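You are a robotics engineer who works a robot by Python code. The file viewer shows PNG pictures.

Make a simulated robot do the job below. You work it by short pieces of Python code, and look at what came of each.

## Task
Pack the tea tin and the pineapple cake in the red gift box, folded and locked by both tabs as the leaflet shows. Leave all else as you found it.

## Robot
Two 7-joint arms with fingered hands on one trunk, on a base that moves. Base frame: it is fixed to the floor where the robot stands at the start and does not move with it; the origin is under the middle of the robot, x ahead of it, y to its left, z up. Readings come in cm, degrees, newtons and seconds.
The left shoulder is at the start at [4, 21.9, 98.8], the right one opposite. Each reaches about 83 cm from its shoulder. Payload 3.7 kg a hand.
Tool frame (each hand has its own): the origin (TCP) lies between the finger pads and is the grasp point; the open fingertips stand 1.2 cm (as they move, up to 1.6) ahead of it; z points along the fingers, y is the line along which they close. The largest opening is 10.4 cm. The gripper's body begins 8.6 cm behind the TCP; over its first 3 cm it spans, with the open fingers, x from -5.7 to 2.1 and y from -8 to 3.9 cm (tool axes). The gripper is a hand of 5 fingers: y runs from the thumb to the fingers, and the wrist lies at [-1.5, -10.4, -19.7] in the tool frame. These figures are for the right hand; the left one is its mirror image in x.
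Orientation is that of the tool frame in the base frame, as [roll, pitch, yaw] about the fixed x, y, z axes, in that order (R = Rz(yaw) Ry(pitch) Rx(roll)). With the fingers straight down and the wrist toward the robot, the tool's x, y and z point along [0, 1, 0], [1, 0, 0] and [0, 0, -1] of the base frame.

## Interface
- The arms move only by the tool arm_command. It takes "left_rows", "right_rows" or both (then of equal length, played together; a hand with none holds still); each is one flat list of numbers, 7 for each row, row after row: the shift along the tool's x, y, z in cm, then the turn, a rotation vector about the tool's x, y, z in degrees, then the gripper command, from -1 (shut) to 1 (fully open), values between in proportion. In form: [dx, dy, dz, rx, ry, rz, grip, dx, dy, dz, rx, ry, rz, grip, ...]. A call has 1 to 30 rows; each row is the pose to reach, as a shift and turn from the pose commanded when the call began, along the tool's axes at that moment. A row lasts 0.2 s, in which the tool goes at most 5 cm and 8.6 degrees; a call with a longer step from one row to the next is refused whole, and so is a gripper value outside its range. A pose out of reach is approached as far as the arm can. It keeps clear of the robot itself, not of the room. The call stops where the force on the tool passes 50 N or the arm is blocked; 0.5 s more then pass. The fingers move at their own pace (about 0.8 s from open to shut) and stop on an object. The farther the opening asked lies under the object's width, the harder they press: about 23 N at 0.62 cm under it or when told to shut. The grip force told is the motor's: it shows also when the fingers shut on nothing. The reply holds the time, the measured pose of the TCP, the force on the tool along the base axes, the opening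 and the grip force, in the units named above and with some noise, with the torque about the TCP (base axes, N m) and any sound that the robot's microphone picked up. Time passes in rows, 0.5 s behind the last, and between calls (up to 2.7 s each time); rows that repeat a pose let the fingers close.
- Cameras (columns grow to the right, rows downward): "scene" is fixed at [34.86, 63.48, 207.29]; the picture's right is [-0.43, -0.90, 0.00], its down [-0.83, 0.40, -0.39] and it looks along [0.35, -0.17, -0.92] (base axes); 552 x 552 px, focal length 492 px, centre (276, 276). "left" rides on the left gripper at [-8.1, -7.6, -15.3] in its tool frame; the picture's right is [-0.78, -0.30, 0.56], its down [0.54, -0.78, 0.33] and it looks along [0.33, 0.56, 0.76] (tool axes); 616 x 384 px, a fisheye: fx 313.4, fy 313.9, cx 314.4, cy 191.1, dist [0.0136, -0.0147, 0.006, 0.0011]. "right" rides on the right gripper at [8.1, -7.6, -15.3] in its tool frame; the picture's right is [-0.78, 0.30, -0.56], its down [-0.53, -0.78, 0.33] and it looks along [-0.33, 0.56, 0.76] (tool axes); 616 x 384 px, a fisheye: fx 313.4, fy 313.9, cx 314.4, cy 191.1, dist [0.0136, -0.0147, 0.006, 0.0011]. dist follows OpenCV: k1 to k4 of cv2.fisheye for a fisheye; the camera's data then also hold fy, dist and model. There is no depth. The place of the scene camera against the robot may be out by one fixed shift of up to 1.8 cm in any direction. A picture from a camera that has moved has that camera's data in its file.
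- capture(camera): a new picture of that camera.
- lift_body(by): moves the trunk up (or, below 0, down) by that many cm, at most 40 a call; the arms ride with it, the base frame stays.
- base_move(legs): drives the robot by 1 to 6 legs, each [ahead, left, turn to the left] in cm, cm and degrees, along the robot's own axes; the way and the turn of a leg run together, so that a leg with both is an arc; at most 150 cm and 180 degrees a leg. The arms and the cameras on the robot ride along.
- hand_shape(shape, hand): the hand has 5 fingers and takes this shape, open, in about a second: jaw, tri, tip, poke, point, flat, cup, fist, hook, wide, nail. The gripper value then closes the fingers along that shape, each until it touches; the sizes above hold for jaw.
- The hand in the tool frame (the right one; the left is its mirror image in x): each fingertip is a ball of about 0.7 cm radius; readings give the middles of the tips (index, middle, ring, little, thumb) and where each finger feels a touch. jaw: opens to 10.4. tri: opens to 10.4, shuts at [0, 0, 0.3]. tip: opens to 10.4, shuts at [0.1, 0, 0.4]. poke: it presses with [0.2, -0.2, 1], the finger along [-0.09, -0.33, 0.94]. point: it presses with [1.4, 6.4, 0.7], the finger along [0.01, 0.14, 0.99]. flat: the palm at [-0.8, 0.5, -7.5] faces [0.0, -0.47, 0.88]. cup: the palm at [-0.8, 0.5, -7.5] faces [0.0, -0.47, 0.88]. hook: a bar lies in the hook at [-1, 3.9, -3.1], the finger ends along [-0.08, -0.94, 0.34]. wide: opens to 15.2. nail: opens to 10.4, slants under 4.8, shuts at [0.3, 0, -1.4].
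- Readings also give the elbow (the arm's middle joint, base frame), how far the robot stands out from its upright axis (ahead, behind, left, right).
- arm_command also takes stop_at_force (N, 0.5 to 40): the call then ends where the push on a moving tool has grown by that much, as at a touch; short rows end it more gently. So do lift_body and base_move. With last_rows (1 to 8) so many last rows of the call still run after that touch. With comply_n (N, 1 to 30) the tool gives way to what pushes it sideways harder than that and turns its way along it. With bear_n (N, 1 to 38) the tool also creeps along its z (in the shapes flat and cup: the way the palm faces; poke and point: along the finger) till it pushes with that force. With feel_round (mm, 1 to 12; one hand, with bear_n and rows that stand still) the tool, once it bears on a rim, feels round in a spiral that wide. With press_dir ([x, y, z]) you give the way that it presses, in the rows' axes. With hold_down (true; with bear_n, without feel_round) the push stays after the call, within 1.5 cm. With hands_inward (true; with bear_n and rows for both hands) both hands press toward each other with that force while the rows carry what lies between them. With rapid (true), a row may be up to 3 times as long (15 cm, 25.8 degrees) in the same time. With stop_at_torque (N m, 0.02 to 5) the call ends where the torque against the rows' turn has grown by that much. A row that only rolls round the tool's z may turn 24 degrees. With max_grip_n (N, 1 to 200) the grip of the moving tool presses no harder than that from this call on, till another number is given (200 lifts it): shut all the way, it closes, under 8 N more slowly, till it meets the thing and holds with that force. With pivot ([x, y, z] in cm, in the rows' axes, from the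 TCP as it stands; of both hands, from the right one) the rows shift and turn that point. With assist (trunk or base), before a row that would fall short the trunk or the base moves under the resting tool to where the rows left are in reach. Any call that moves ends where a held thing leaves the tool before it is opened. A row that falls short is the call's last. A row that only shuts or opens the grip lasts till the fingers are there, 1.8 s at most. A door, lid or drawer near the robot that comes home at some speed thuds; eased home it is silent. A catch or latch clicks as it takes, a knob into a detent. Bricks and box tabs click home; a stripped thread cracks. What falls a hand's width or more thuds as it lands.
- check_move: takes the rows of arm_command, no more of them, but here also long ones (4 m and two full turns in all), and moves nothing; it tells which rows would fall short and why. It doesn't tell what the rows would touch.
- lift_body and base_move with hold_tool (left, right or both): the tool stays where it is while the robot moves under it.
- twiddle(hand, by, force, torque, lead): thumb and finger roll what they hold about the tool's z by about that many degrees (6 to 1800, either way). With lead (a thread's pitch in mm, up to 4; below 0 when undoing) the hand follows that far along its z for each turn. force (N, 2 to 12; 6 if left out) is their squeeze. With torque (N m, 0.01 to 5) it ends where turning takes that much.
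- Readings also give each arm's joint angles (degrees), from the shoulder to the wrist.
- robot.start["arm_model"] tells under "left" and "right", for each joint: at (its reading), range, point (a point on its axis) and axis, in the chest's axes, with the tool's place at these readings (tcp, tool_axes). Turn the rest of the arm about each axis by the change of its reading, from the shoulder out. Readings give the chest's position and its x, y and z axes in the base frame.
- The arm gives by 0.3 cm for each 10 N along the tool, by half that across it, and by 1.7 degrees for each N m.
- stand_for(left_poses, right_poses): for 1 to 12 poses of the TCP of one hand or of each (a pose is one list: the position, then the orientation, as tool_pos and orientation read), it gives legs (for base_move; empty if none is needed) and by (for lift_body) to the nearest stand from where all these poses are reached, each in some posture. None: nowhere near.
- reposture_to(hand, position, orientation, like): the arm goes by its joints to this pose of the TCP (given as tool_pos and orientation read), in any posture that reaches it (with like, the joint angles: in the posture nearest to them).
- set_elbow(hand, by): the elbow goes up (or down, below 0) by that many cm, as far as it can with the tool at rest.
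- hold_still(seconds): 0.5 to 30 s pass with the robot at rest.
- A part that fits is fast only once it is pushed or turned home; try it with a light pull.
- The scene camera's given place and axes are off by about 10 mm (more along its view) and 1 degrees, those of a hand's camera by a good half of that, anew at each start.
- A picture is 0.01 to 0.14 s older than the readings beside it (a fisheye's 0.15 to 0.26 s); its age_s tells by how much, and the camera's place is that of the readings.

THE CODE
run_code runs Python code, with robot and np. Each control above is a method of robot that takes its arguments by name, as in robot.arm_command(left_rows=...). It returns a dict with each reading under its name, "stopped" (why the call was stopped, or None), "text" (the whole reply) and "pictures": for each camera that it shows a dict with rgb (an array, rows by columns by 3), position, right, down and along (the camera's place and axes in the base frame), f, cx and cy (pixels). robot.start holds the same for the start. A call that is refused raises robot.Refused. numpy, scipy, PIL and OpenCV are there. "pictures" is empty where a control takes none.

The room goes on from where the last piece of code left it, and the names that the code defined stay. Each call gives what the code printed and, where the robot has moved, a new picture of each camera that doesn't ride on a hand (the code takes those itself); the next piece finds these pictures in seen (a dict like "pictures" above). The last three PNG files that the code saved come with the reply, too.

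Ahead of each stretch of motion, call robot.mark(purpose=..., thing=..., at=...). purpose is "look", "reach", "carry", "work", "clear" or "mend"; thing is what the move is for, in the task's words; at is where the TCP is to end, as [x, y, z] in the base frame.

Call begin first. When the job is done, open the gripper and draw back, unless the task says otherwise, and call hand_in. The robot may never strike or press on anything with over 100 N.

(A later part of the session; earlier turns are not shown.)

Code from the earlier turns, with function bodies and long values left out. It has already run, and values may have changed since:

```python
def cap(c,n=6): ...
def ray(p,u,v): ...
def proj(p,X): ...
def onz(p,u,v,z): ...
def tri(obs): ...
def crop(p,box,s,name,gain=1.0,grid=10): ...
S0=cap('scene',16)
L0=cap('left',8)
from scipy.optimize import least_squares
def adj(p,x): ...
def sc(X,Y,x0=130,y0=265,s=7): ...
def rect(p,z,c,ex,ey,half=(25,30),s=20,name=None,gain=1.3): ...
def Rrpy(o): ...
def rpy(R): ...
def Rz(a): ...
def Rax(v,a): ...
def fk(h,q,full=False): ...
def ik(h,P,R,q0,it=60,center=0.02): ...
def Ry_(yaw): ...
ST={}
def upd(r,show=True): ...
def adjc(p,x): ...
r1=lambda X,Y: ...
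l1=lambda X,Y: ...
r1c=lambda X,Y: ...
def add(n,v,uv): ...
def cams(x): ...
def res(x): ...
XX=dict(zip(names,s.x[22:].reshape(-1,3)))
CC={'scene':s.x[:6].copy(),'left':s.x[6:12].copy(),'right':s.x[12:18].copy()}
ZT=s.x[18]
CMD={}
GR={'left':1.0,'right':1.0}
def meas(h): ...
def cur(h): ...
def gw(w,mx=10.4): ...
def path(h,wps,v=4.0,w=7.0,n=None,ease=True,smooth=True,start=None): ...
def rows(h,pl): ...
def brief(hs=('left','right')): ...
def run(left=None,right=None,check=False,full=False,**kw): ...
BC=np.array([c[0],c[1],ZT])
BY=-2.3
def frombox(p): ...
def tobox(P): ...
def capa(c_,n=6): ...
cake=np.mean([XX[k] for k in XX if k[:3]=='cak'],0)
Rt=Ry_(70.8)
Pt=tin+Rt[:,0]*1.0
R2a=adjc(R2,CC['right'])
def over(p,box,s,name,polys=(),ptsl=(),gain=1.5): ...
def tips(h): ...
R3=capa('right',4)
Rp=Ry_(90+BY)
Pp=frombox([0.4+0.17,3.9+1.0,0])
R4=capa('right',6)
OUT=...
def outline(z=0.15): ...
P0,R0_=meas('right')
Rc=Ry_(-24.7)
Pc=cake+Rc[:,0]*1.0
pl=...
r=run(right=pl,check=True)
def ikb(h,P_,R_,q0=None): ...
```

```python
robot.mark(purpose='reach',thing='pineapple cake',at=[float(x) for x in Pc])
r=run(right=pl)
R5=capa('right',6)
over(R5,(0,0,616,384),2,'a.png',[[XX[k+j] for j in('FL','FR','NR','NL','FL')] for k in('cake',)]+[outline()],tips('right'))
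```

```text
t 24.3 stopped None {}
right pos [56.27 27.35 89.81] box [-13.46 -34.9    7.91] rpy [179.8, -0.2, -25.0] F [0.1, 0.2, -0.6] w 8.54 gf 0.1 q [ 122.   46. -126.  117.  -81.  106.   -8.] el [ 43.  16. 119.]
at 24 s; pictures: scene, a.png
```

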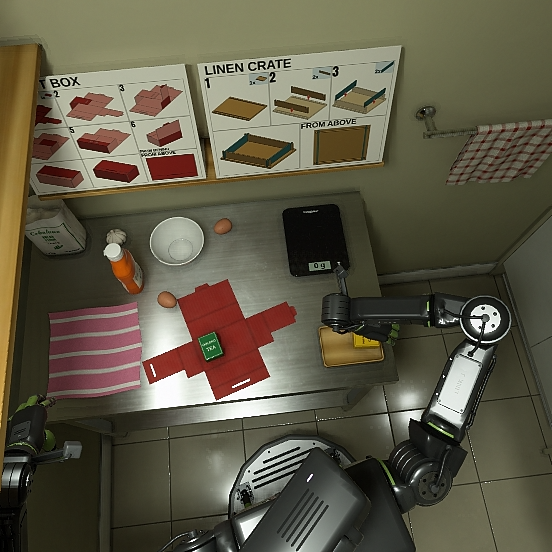

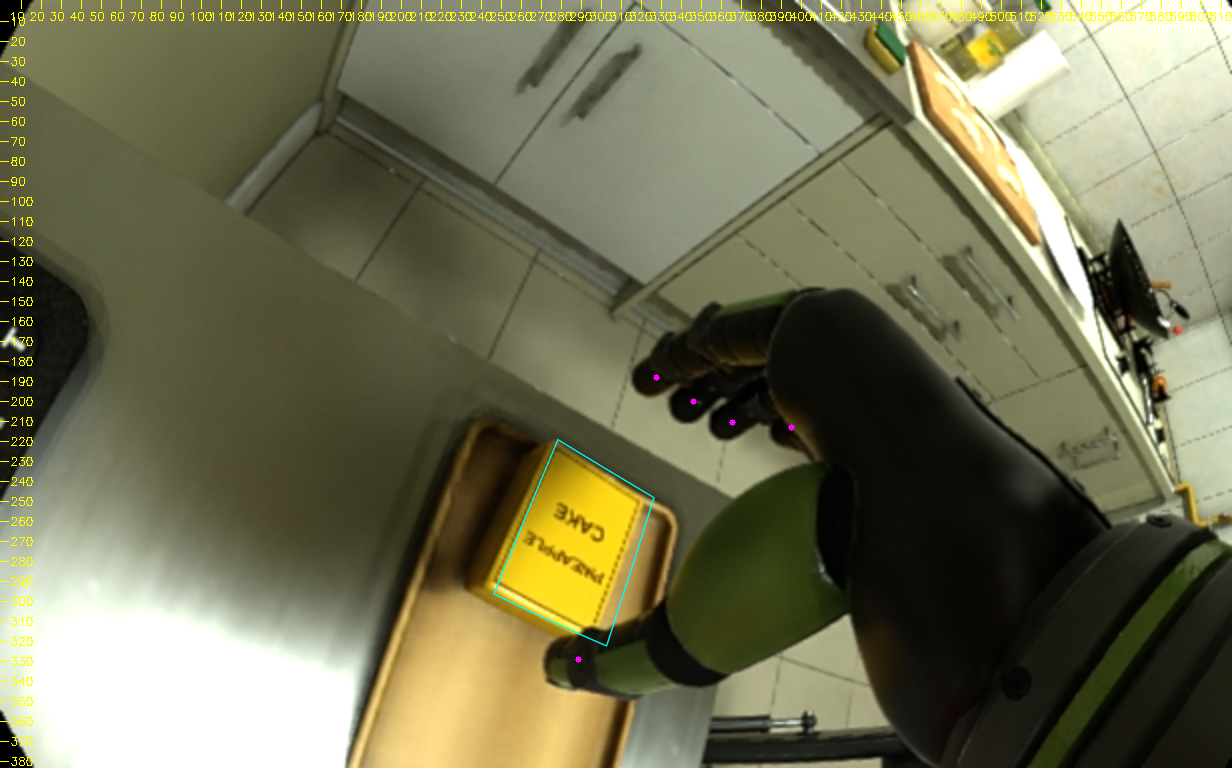

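```python
T5=tips('right')
r=run(right=path('right',[(Pc,Rc,gw(8.6))],v=2.0),stop_at_force=5)
if r['stopped'] is None:
    r=run(right=[(Pc,Rc,-1.0)],max_grip_n=8)
print(ST['right_fingertips'])
R6=capa('right',4); T6=tips('right')
over(R6,(200,120,460,384),4,'a.png',[[XX[k+j] for j in('FL','FR','NR','NL','FL')] for k in('cake',)],tips('right'))
```

```text
t 26.8 stopped None {}
right pos [56.46 27.38 84.79] box [-13.27 -34.86   2.89] rpy [179.9, -0.3, -24.8] F [0.0, -0.1, 0.7] w 8.54 gf 0.1 q [ 115.   44. -129.  117.  -86.  100.   -5.] el [ 44.  16. 117.]
t 28.6 stopped None {}
right pos [56.45 27.36 84.79] box [-13.28 -34.88   2.89] rpy [180.0, -0.3, -25.0] F [-1.2, 0.1, 0.5] w 6.22 gf 8.8 q [ 115.   44. -129.  117.  -86.  101.   -5.] el [ 44.  16. 117.]
    right_mean force [0.1, 0.15, 0.21]
    right_touch [[0.61, 3.32, 0.38], [-1.13, 3.23, 0.42], [-2.82, 3.07, 0.04], None, [0.04, -3.43, 0.32]]
[[0.53, 3.84, 0.34], [-1.11, 3.71, 0.37], [-2.76, 3.76, -0.01], [-4.3, 3.53, -1.35], [-0.05, -3.87, 0.31]]
at 29 s; pictures: scene, a.png
```

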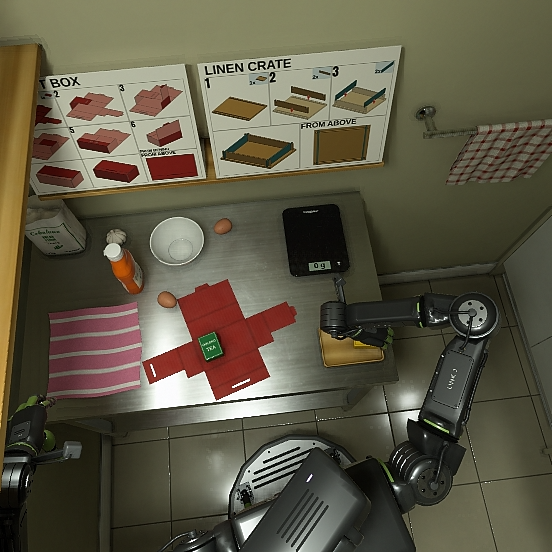

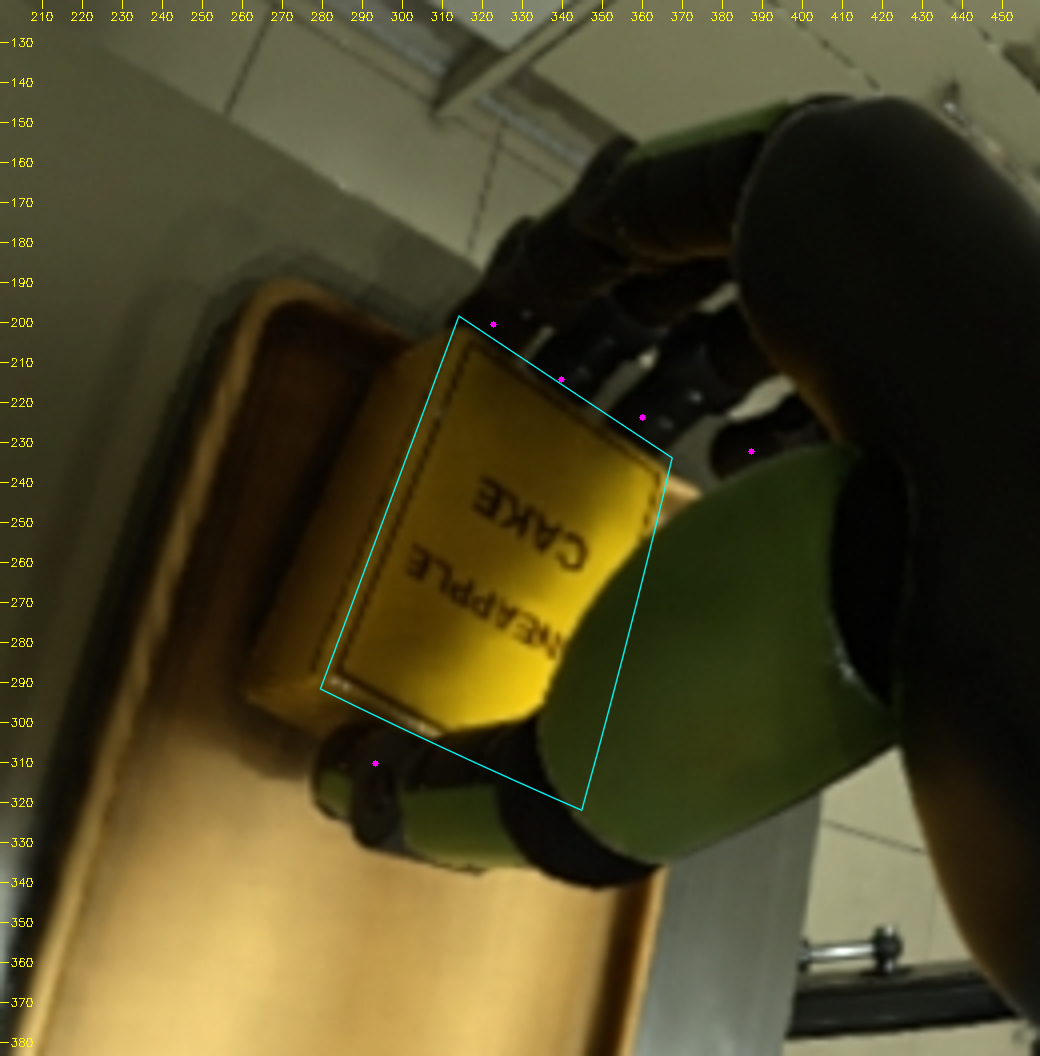

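```python
def sync(*hs):
    for h in (hs or ('left','right')): CMD[h]=None
sync()
P0,R0_=meas('right')
Pp=frombox([0.45,-3.4+0.85,0]); Pp[2]=84.6
robot.mark(purpose='carry',thing='pineapple cake',at=[float(x) for x in Pp])
pl=path('right',[(P0+[0.2,0.5,4],Ry_(-22)),((P0+Pp)/2+[0,0,7],Ry_(40)),(Pp+[-0.2,-1,3.5],Rp),(Pp+[0,0,0.9],Rp)],v=3.5,w=7.8)
r=run(right=pl)
sync()
r=run(right=path('right',[(Pp+[0,0,-0.7],Rp)],v=0.25,ease=False),stop_at_force=2.0)
R7=capa('right',6); T7=tips('right')
over(R7,(0,0,616,384),2,'a.png',[outline()],tips('right'))
```

```text
t 32.8 stopped None {}
right pos [71.2  59.37 85.07] box [ 0.18 -2.3   3.17] rpy [-179.7, 0.0, 87.8] F [0.9, 0.6, -0.5] w 6.04 gf 8.2 q [ 107.   11. -115.  102. -117.   66.  -81.] el [ 54.  32. 117.]
    right_touch [[0.59, 3.27, 0.41], [-1.11, 3.22, 0.36], [-2.68, 3.2, -0.01], None, [0.0, -3.38, 0.32]]
t 34.2 stopped stopped in row 4 (right hand): the force on the tool changed by as much as was asked; the commanded pose now lies on the row's line, as far along as the tool got {'stopped in row 4 (right hand)': "the force on the tool changed by as much as was asked; the commanded pose now lies on the row's line, as far along as the tool got"}
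right pos [71.52 59.07 84.68] box [ 0.51 -2.59  2.78] rpy [-179.7, 0.0, 87.7] F [-0.6, 0.2, 0.2] w 6.04 gf 8.6 q [ 107.   11. -116.  102. -118.   65.  -81.] el [ 54.  32. 116.]
    right_touch [[0.66, 3.2, 0.39], [-1.1, 3.22, 0.39], [-2.72, 3.04, 0.0], None, [-0.04, -3.43, 0.35]]
at 34 s; pictures: scene, a.png
```

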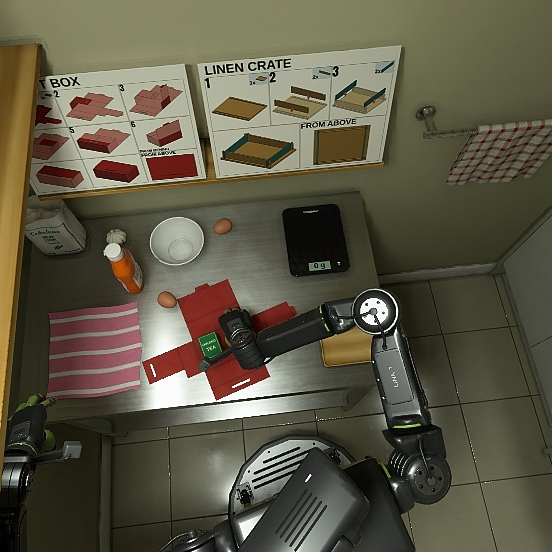

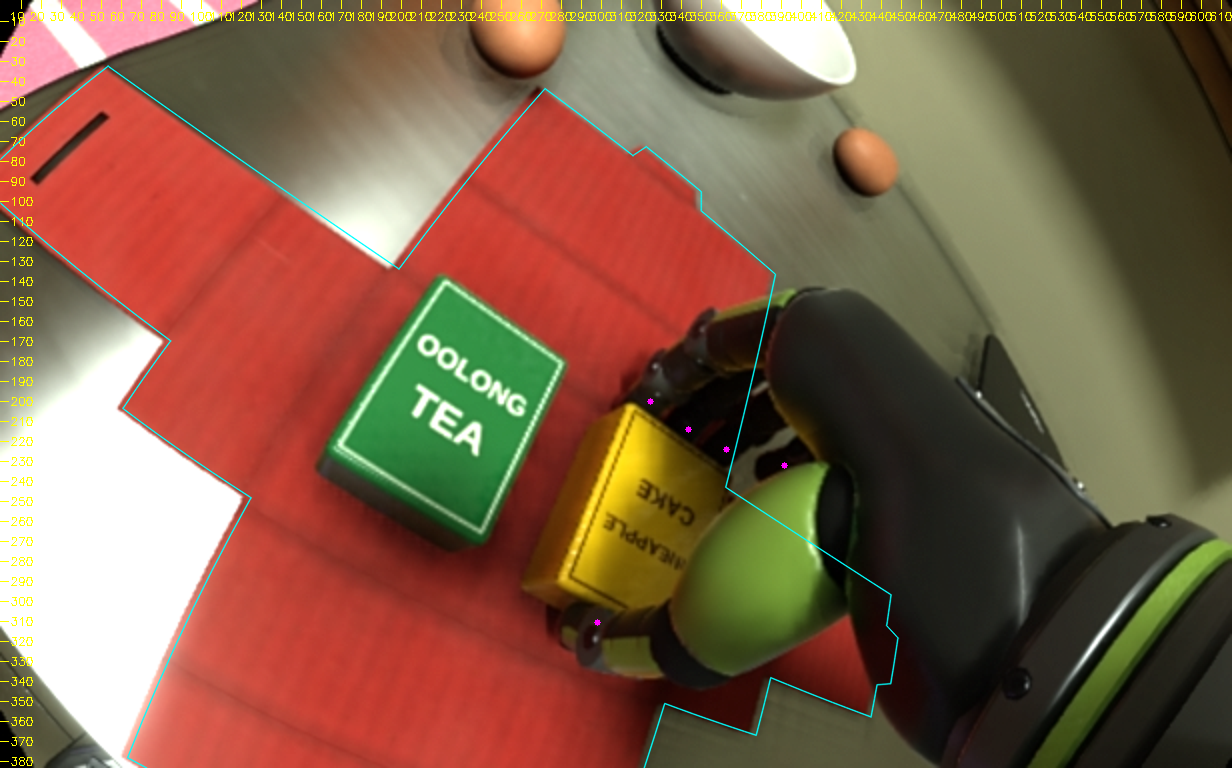

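```python
sync()
P0,R0_=meas('right')
robot.mark(purpose='clear',thing='pineapple cake',at=[float(x) for x in P0+[0,0,3.5]])
r=run(right=[(P0,R0_,gw(8.2))])
sync()
Rh=Ry_(120); Ph=frombox([-7.1,-4.8,1.3])
plr=path('right',[(P0+[-0.3,0,3.0],R0_,gw(8.2)),(frombox([-4.5,-4.2,6.6]),Ry_(106),gw(4)),(Ph+[0,0,3.5],Rh,gw(1.5)),(Ph+[0,0,0.9],Rh,gw(1.5))],v=3,n=11)
Rl=Ry_(86)
pll=path('left',[(frombox([-3,23,14]),Rl,gw(8.5)),(frombox([-1.0,19.5,7]),Rl,gw(7.6))],n=11)
r=run(left=pll,right=plr,check=True)
```

```text
t 35.1 stopped None {}
right pos [71.52 59.07 84.69] box [ 0.51 -2.59  2.79] rpy [-179.7, 0.0, 87.7] F [0.1, -0.6, 0.8] w 8.23 gf 0.0 q [ 107.   11. -116.  102. -118.   65.  -81.] el [ 54.  32. 116.]
    right_mean force [0.33, -0.08, -0.31]
CHECK 11 every row is in reach
left fingertips at the last pose, as now bent (base frame): [[76.7, 80.1, 88.5], [76.9, 81.8, 88.4], [77.1, 83.4, 88.9], [76.9, 85.0, 90.8], [65.0, 81.5, 88.6]]
right fingertips at the last pose, as now bent (base frame): [[67.6, 60.1, 83.7], [68.5, 58.6, 83.7], [69.3, 57.3, 84.1], [70.3, 56.0, 85.6], [59.5, 54.7, 83.7]]
at 35 s; pictures: scene
```

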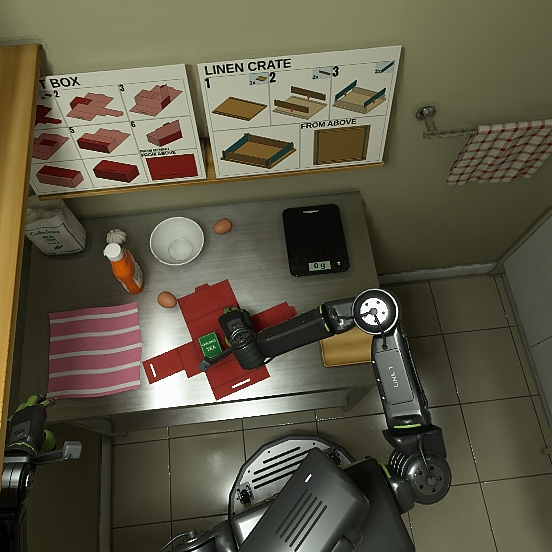

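```python
Rh=Ry_(114); Ph=frombox([-8.0,-5.0,1.3])
plr=path('right',[(P0+[-0.3,0,3.0],R0_,gw(8.2)),(frombox([-5.0,-4.2,6.8]),Ry_(104),gw(3.5)),(Ph+[0,0,4.0],Rh,gw(0.8)),(Ph+[0,0,0.9],Rh,gw(0.8))],v=3,n=12)
pll=path('left',[(frombox([-3,23,14]),Rl,gw(8.5)),(frombox([-1.0,19.5,7]),Rl,gw(7.6))],n=12)
robot.mark(purpose='reach',thing='red gift box blank',at=[float(x) for x in Ph])
r=run(left=pll,right=plr)
sync()
r=run(right=[(*meas('right'),GR['right'])]*6,bear_n=4,full=True)
R8=capa('right',6); T8=tips('right'); L8=capa('left',6); TL8=tips('left')
over(R8,(0,0,616,384),2,'a.png',[outline()],tips('right'))
over(L8,(0,0,616,384),2,'b.png',[outline()],tips('left'))
```

```text
t 38.7 stopped None {}
left pos [71.01 81.09 88.93] box [-0.89 19.39  7.03] rpy [-179.8, 0.1, 85.9] F [-0.1, 0.3, 0.5] w 7.53 gf 0.1 q [-43. 130.  32. 123.  64. -46.  82.] el [ 46. 105. 123.]
right pos [62.79 56.95 84.07] box [-8.13 -5.06  2.17] rpy [180.0, 0.4, 114.1] F [-0.7, 0.1, -0.1] w 0.98 gf 0.1 q [ 107.   24. -117.  124. -129.   56.  -93.] el [ 52.  25. 116.]
clock: 40.1
left_tool_pos: [71.11, 81.23, 89.02]
left_orientation: [-179.8, 0.1, 85.9]
left_ft_force: [-0.3, 0.7, -0.8]
left_mean force: [0.07, -0.14, 0.08]
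left_ft_torque: [0.01, 0.04, -0.01]
left_width: 7.53
left_gripper_force: 0.0
left_shape: jaw
left_fingertips: [[-0.7, 4.51, 0.39], [1.07, 4.53, 0.48], [2.67, 4.46, 0.02], [4.19, 4.75, -1.46], [0.0, -4.51, 0.34]]
left_joint angles: [-42.6, 130.3, 32.0, 122.8, 63.7, -46.0, 81.3]
left_elbow: [45.43, 104.25, 122.84]
right_tool_pos: [62.79, 57.0, 83.27]
right_orientation: [179.9, 0.4, 114.1]
right_ft_force: [0.6, 1.1, 4.5]
right_mean force: [-0.24, -0.07, 0.31]
right_ft_torque: [0.02, 0.01, 0.04]
right_width: 0.99
right_gripper_force: 0.1
right_shape: jaw
right_fingertips: [[0.65, 1.13, 0.42], [-1.08, 1.15, 0.43], [-2.63, 1.2, -0.03], [-4.31, 1.32, -1.18], [0.07, -1.27, 0.22]]
right_touch: [[1.0, 1.11, 1.19], -, -, -, [0.24, -1.5, 1.23]]
right_joint angles: [105.9, 24.2, -117.3, 123.0, -130.4, 56.2, -92.8]
right_elbow: [51.54, 24.6, 115.54]
right joints allow a turn about the tool's z of: [310.0, -30.0]
trunk travel left (down, up): [-31.9, 15.3]
robot x, y, heading: [21.98, 61.21, -5.3]
stands out: [54.3, 38.9, 53.4, 40.2]
chest position: [22.14, 60.96, 108.14]
chest axes: [[0.996, -0.0888, -0.0014], [0.0888, 0.996, -0.0009], [0.0014, 0.0008, 1.0]]
at 40 s; pictures: scene, a.png, b.png
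```

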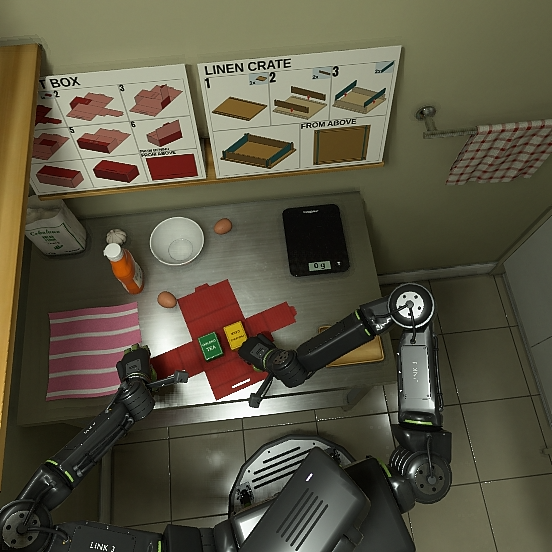

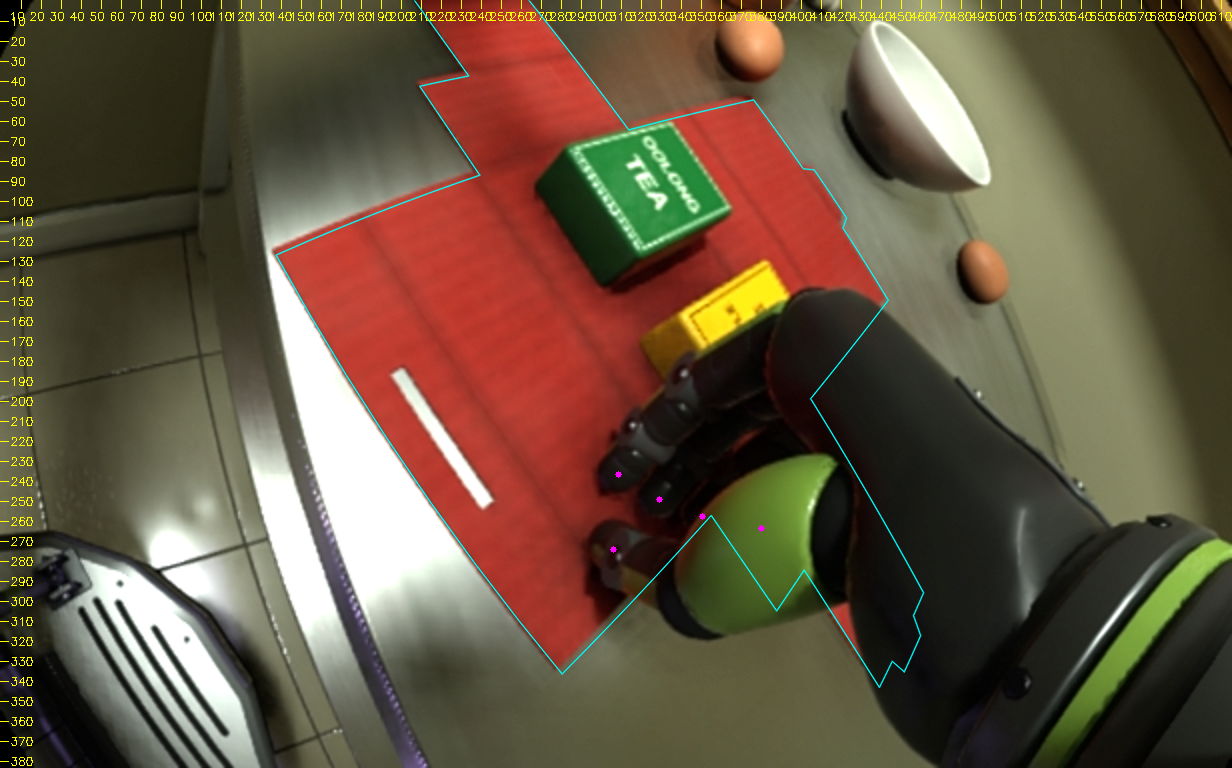

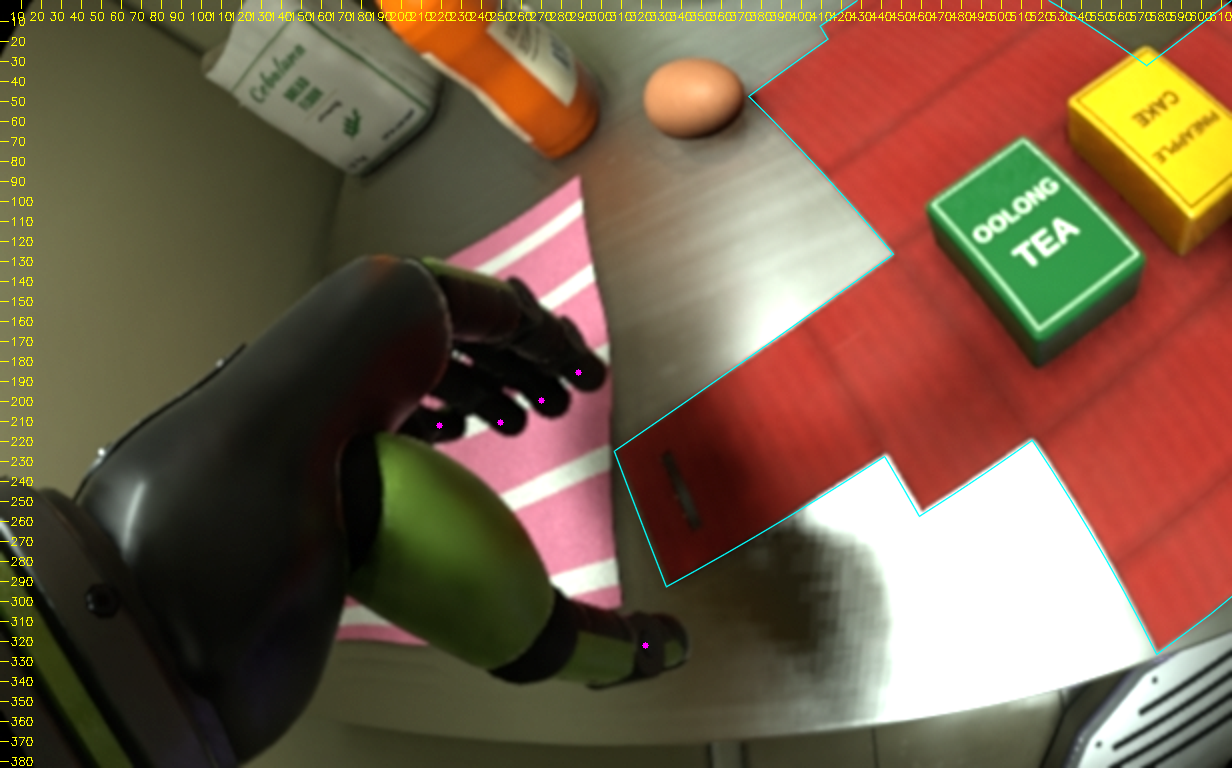

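```python
sync()
P0,R0_=meas('right')
Pd=P0+Rz(BY)@np.array([-2.3,-0.8,0])
robot.mark(purpose='work',thing='red gift box blank',at=[float(x) for x in Pd])
pl=path('right',[(Pd,R0_)],v=0.5); pl+= [pl[-1]]*2
r=run(right=pl,bear_n=6,hold_down=True)
R9=capa('right',6); L9=capa('left',6); S9=capa('scene',6)
over(L9,(0,0,616,384),2,'b.png',[outline()],tips('left'))
def chest(): return np.array(ST['chest position']),np.array(ST['chest axes']).T
def jpath(h,q1,n=11):
    ch,A=chest(); q0=np.array(ST[h+'_joint angles'])
    for t in np.linspace(0,1,n):
        p,r_,pts_,ax=fk(h,q0+(np.array(q1)-q0)*t,True); print(round(t,1),(A@p+ch).round(1),rpy(A@r_).round(),'el',(A@pts_[3]+ch).round(),'wr',(A@pts_[5]+ch).round())
Pl,Rl_=meas('left')
for seed in ([28,45,-43,105,25,-68,47],[60,45,-70,115,60,-68,47]):
    q=ikb('left',Pl,Rl_,seed); print(q); jpath('left',q[0])
```

```text
t 42.2 stopped None {}
right pos [60.45 56.32 83.27] box [-10.44  -5.78   1.37] rpy [180.0, 0.3, 114.1] F [-0.8, -0.9, 6.1] w 0.89 gf 0.0 q [ 106.   26. -117.  128. -132.   59.  -90.] el [ 51.  24. 116.]
    right_mean force [-0.12, -0.5, 6.67]
    right_touch [None, None, None, None, [0.33, -1.46, 1.17]]
(array([ 68.,  62., -62., 122.,  54., -82.,  57.]), np.float64(0.0), 22, array([ 46., 108., 103.]))
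0.0 [71.  81.1 89.1] [-180.   -0.   86.] el [ 46. 104. 123.] wr [ 61.  83. 109.]
0.1 [71.7 88.5 91.5] [177.  -3.  95.] el [ 41. 107. 123.] wr [ 60.  88. 111.]
0.2 [71.1 94.5 92.7] [175.  -3. 102.] el [ 37. 110. 121.] wr [ 59.  92. 111.]
0.3 [69.8 98.4 92.6] [175.  -1. 108.] el [ 34. 112. 119.] wr [ 58.  96. 111.]
0.4 [ 68.7 100.3  91.5] [176.   1. 111.] el [ 32. 113. 115.] wr [ 57.  98. 110.]
0.5 [ 68.2 100.1  89.8] [178.   3. 112.] el [ 32. 114. 111.] wr [ 57.  98. 109.]
0.6 [68.3 98.1 88.2] [180.   5. 111.] el [ 33. 114. 108.] wr [ 57.  97. 108.]
0.7 [69.  94.7 87.3] [-179.    6.  107.] el [ 35. 113. 105.] wr [ 58.  95. 107.]
0.8 [69.9 90.4 87.1] [-178.    6.  101.] el [ 38. 112. 103.] wr [ 59.  92. 107.]
0.9 [70.8 85.9 87.9] [-179.    4.   94.] el [ 42. 110. 102.] wr [ 61.  88. 108.]
1.0 [71.5 81.5 89.4] [179.  -0.  86.] el [ 46. 108. 103.] wr [ 61.  84. 109.]
(array([ 77.,  64., -73., 122.,  56., -78.,  60.]), np.float64(0.0), 22, array([ 46., 108., 105.]))
0.0 [71.  81.1 89.1] [-180.   -0.   86.] el [ 46. 104. 123.] wr [ 61.  83. 109.]
0.1 [71.7 88.8 91.5] [177.  -2.  95.] el [ 41. 107. 123.] wr [ 60.  88. 111.]
0.2 [70.9 94.9 92.8] [175.  -2. 103.] el [ 37. 110. 122.] wr [ 59.  93. 112.]
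0.3 [69.6 98.9 92.6] [175.  -0. 109.] el [ 34. 112. 119.] wr [ 58.  96. 111.]
0.4 [ 68.4 100.6  91.3] [176.   2. 112.] el [ 32. 113. 116.] wr [ 57.  98. 110.]
0.5 [ 67.9 100.1  89.6] [178.   5. 113.] el [ 32. 114. 112.] wr [ 57.  99. 109.]
0.6 [68.2 97.8 88. ] [-180.    7.  112.] el [ 33. 114. 108.] wr [ 57.  98. 107.]
0.7 [68.9 94.2 87. ] [-178.    8.  108.] el [ 35. 113. 106.] wr [ 58.  95. 107.]
0.8 [69.9 89.9 87. ] [-178.    8.  101.] el [ 38. 112. 104.] wr [ 59.  92. 107.]
0.9 [70.7 85.5 87.8] [-179.    5.   94.] el [ 42. 111. 104.] wr [ 61.  88. 108.]
1.0 [71.4 81.7 89.3] [180.  -0.  87.] el [ 46. 108. 105.] wr [ 61.  84. 109.]
at 42 s; pictures: scene, b.png
```

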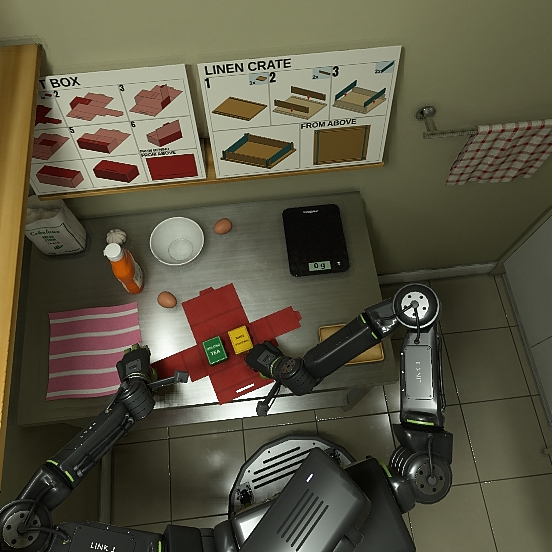

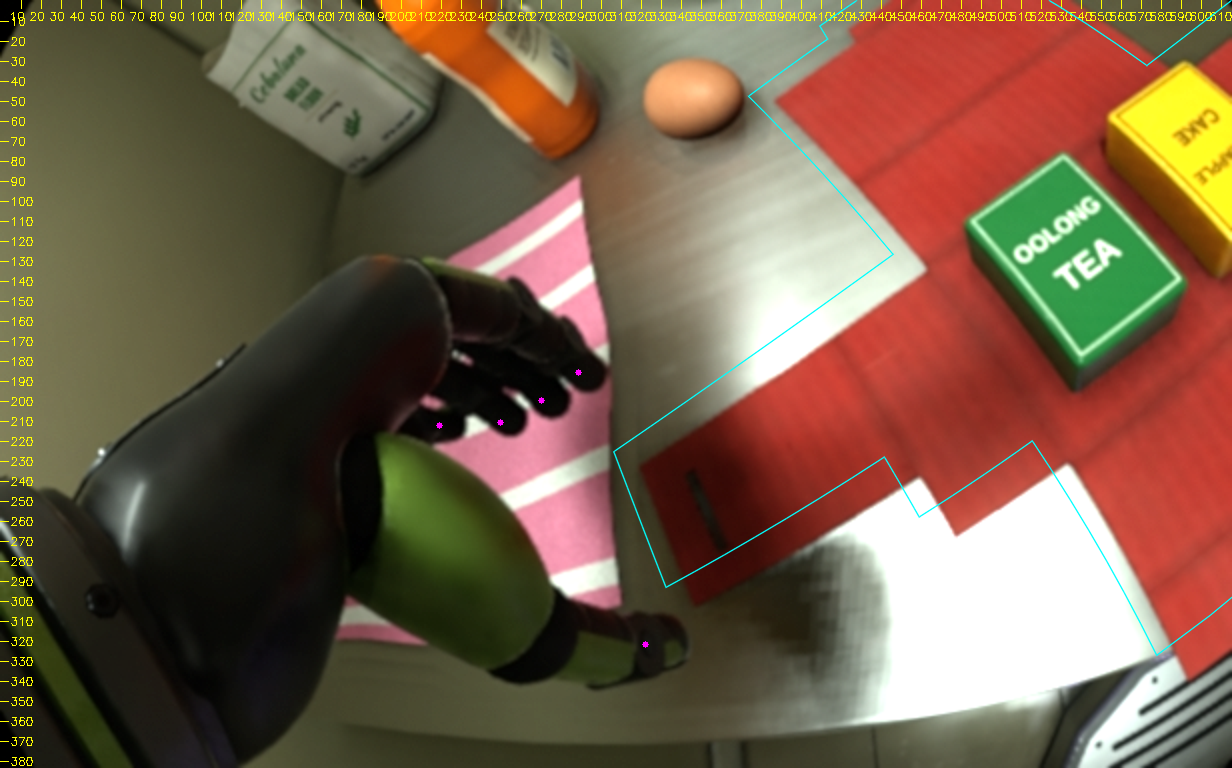

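```python
from scipy.ndimage import map_coordinates, gaussian_filter
def redness(p):
    a=p['rgbf']+3.0
    return np.log(a[...,0])-0.5*np.log(a[...,1])-0.5*np.log(a[...,2])
def edge_pts(p,segs,rng=6,step=0.4):
    # segs: list of (A,B,inward vector); returns measured edge pixels
    a=p['rgbf']; out=[]; red=redness(p); H,Wd=red.shape
    for si,(A,Bq,nin) in enumerate(segs):
        L=np.linalg.norm(Bq-A)
        if L<1.0: continue
        for t in np.arange(0.35,L-0.3,step)/L:
            X=A+(Bq-A)*t; uv=proj(p,[X,X+(Bq-A)/L*0.1,X+nin*0.1])
            d=uv[1]-uv[0]; d/=np.linalg.norm(d); n=np.array([-d[1],d[0]])
            if n@(uv[2]-uv[0])<0: n=-n
            ss=np.arange(-rng,rng+.01,0.25); q=uv[0]+ss[:,None]*n
            if q.min()<1 or q[:,0].max()>Wd-2 or q[:,1].max()>H-2: continue
            rr=map_coordinates(red,[q[:,1],q[:,0]],order=1)
            if rr[-4:].mean()<0.95 or rr[:4].mean()>0.35: continue
            col=np.stack([map_coordinates(a[...,k],[q[:,1],q[:,0]],order=1) for k in range(3)],1)
            if col[:4].mean()<28 or col[:4].mean()>235 or col[:4,1].mean()>1.25*col[:4,2].mean()+25: continue
            gch=col[:,1]-0.5*col[:,0]
            i0=np.argmax(rr>0.65); lo=max(i0-10,0); hi=min(i0+10,len(ss)-1)
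            g=(gch-gch[lo])/(gch[hi]-gch[lo]+1e-9); idx=[i for i in range(lo,hi) if g[i]<0.5<=g[i+1]]
            if len(idx)!=1: continue
            i=idx[0]; s_=ss[i]+0.25*(0.5-g[i])/(g[i+1]-g[i])
            out.append((si,t,uv[0]+s_*n,n))
    return out
def fit_blank(ps,idx=None,rngs=(14,6,5),z=0.1,init=None):
    x=np.array(init if init is not None else [BC[0],BC[1],BY],float)
    O=np.array(OUT); I=idx if idx is not None else range(len(O)-1)
    def segs(x):
        R=Rz(x[2]); o=np.array([x[0],x[1],ZT+z]); S=[]
        for i in I:
            A=o+R@np.r_[O[i],0]; Bq=o+R@np.r_[O[i+1],0]; d=(Bq-A)/np.linalg.norm(Bq-A); S.append((A,Bq,np.cross([0,0,1.],d)))
        return S
    for rg in rngs:
        E=[edge_pts(p,segs(x),rg if 'dist' in p else max(3,rg/3)) for p in ps]
        def f(x):
            S=segs(x); r=[]
            for p,e in zip(ps,E):
                if not e: continue
                X=np.array([S[si][0]+(S[si][1]-S[si][0])*t for si,t,_,_ in e]); uv=proj(p,X)
                r+=list(((uv-np.array([k[2] for k in e]))*np.array([k[3] for k in e])).sum(1))
            return np.array(r)
        s=least_squares(f,x,loss='soft_l1',f_scale=0.7); x=s.x
    print('fit',x,'n',[len(e) for e in E],'med',np.median(np.abs(s.fun)).round(2))
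    return x
for nm,p in (('L8',L8),('R8',R8),('R7',R7),('R4',R4)): print(nm,end=' '); fit_blank([p])
i0=[BC[0]-1.6,BC[1]-0.6,BY-1]
for nm,p in (('L9',L9),('R9',R9),('S9',S9)): print(nm,end=' '); x=fit_blank([p],init=i0)
x=fit_blank([L9],init=i0); BC=np.array([x[0],x[1],ZT]); BY=x[2]
over(L9,(0,0,616,384),2,'b.png',[outline()],tips('left'))
def Rb(yaw=90,roll=0,pitch=0): return Rz(BY)@Rax([1,0,0],roll)@Rax([0,1,0],pitch)@Ry_(yaw)
pl=path('left',[(frombox([1.2,20,1]),Rb()),(frombox([1.2,16,10]),Rb(90,-10)),(frombox([1.2,7,13]),Rb(90,-25)),(frombox([1.2,-1,4.5]),Rb(90,-35))])
r=run(left=pl,check=True)
for wp in (pl[3],pl[7],pl[-1]): print(ikb('left',wp[0],wp[1]),ikb('left',wp[0],wp[1],[68,62,-62,122,54,-82,57]))
```

```text
L8 fit [71.18 61.58 -2.05] n [157] med 0.35
R8 fit [71.09 61.91 -2.27] n [140] med 0.18
R7 fit [71.01 61.92 -2.18] n [183] med 0.22
R4 fit [71.04 61.9  -2.28] n [156] med 0.43
L9 fit [69.61 61.04 -2.72] n [153] med 0.42
R9 fit [69.55 61.41 -2.73] n [157] med 0.5
S9 fit [69.57 61.17 -2.81] n [233] med 0.13
fit [69.61 61.04 -2.72] n [153] med 0.42
CHECK 11 every row is in reach
left fingertips at the last pose, as now bent (base frame): [[75.1, 58.9, 86.2], [75.1, 60.3, 85.2], [75.2, 61.9, 84.6], [75.5, 63.9, 84.9], [66.1, 59.9, 85.9]]
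(array([-44., 131.,  34., 121.,  65., -41.,  86.]), np.float64(0.0), 16, array([ 46., 104., 123.])) (array([ 74.,  62., -70., 121.,  58., -75.,  64.]), np.float64(0.0), 23, array([ 46., 108., 104.]))
(array([-49., 138.,  46., 121.,  65., -33., 105.]), np.float64(0.0), 9, array([ 49., 101., 123.])) (array([ 75.,  50., -66., 121.,  60., -71.,  81.]), np.float64(0.0), 23, array([ 51., 103., 103.]))
(array([-66., 145.,  48., 118.,  30., -32., 139.]), np.float64(0.69), 0, array([ 54.,  97., 118.])) (array([ 55.,  41., -61., 118.,  42., -64.,  85.]), np.float64(0.0), 26, array([ 51., 100.,  95.]))
at 42 s; pictures: scene, b.png
```

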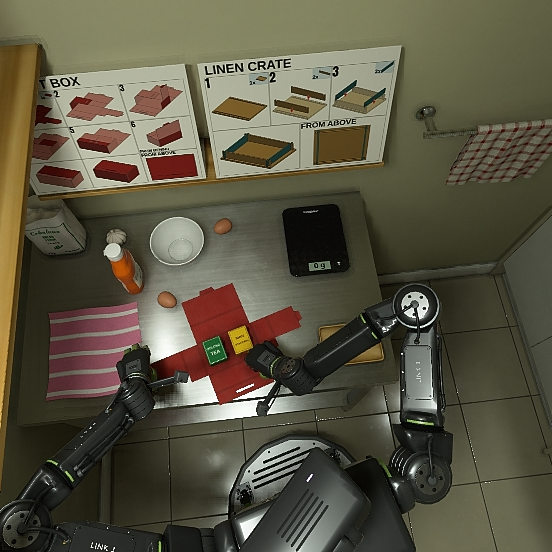

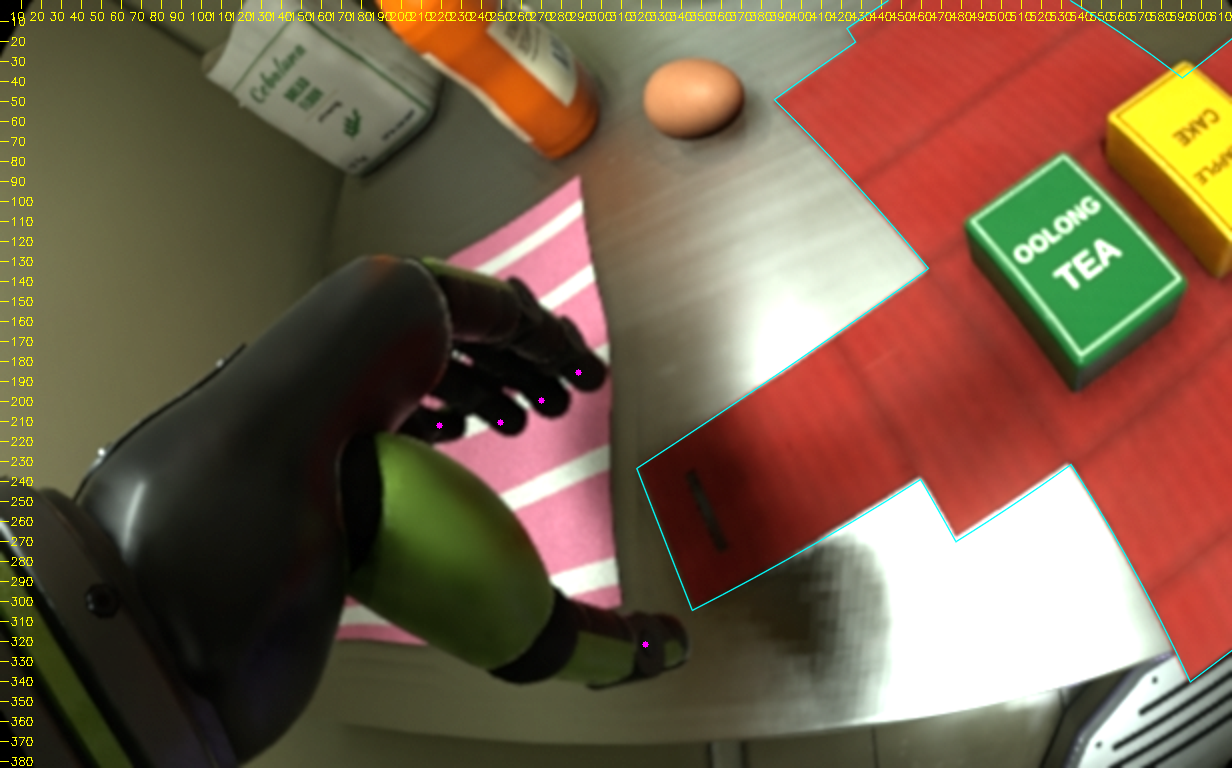

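```python
Pn=frombox([1.2,19.0,6.5]); Rn=Rb()
robot.mark(purpose='reach',thing='slotted side flap of the gift box',at=[float(x) for x in frombox([1.2,19.0,0.5])])
r=upd(robot.reposture_to(hand='left',position=[float(x) for x in Pn],orientation=[float(x) for x in rpy(Rn)],like=[68,62,-62,122,54,-82,57]),False)
print(r['stopped']); sync(); brief()
r=upd(robot.hand_shape(shape='nail',hand='left')); GR['left']=1.0
L10=capa('left',6); R10=capa('right',6)
over(L10,(0,0,616,384),2,'a.png',[outline()],tips('left'))
over(R10,(0,0,616,384),2,'b.png',[outline()],tips('left'))
```

```text
None
left pos [71.82 80.04 88.42] box [ 1.3  19.08  6.52] rpy [-179.9, 0.3, 87.2] F [0.6, 0.3, -0.3] w 7.53 gf 0.1 q [ 65.  58. -60. 122.  51. -85.  59.] el [ 47. 107. 102.]
    left_mean force [0.1, -0.12, 0.18]
right pos [60.49 56.35 83.32] box [-8.89 -5.12  1.42] rpy [180.0, 0.3, 114.1] F [-0.1, -0.2, 6.2] w 0.67 gf 0.0 q [ 106.   26. -117.  128. -132.   59.  -90.] el [ 51.  24. 115.]
    right_mean force [-0.12, -0.5, 6.67]
    right_touch [None, None, None, None, [0.44, -1.53, 1.25]]
clock: 47.3
left_tool_pos: [71.8, 80.0, 88.4]
left_orientation: [179.9, 0.0, 87.2]
left_ft_force: [-0.5, -0.1, 1.1]
left_ft_torque: [0.02, -0.02, 0.04]
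left_width: 9.1
left_gripper_force: 0.0
left_shape: nail
left_fingertips: [[0.09, 5.76, 0.19], [0.83, -0.38, -4.53], [2.48, -0.75, -5.04], [3.74, -0.9, -5.74], [0.03, -5.95, 0.12]]
left_joint angles: [64.9, 57.8, -59.6, 121.7, 50.8, -85.4, 59.0]
left_elbow: [47.27, 106.54, 101.16]
right_tool_pos: [60.5, 56.36, 83.3]
right_orientation: [179.9, 0.3, 114.1]
right_ft_force: [0.2, 0.8, 3.8]
right_still pressing with: 6
right_ft_torque: [0.02, 0.03, -0.06]
right_width: 0.77
right_gripper_force: 0.0
right_shape: jaw
right_fingertips: [[0.65, 1.13, 0.42], [-1.08, 1.15, 0.43], [-2.63, 1.2, -0.03], [-4.31, 1.32, -1.18], [0.0, -1.24, 0.33]]
right_touch: [[0.92, 1.26, 1.18], -, -, -, [0.42, -1.45, 1.27]]
right_joint angles: [105.9, 25.9, -117.3, 128.2, -132.5, 58.9, -89.9]
right_elbow: [51.34, 23.71, 115.24]
trunk travel left (down, up): [-31.9, 15.3]
robot x, y, heading: [21.98, 61.21, -5.3]
stands out: [54.6, 39.0, 55.3, 41.1]
chest position: [22.09, 61.06, 108.13]
chest axes: [[0.9961, -0.0888, -0.0012], [0.0888, 0.9961, -0.0012], [0.0013, 0.0011, 1.0]]
at 53 s; pictures: scene, a.png, b.png
```

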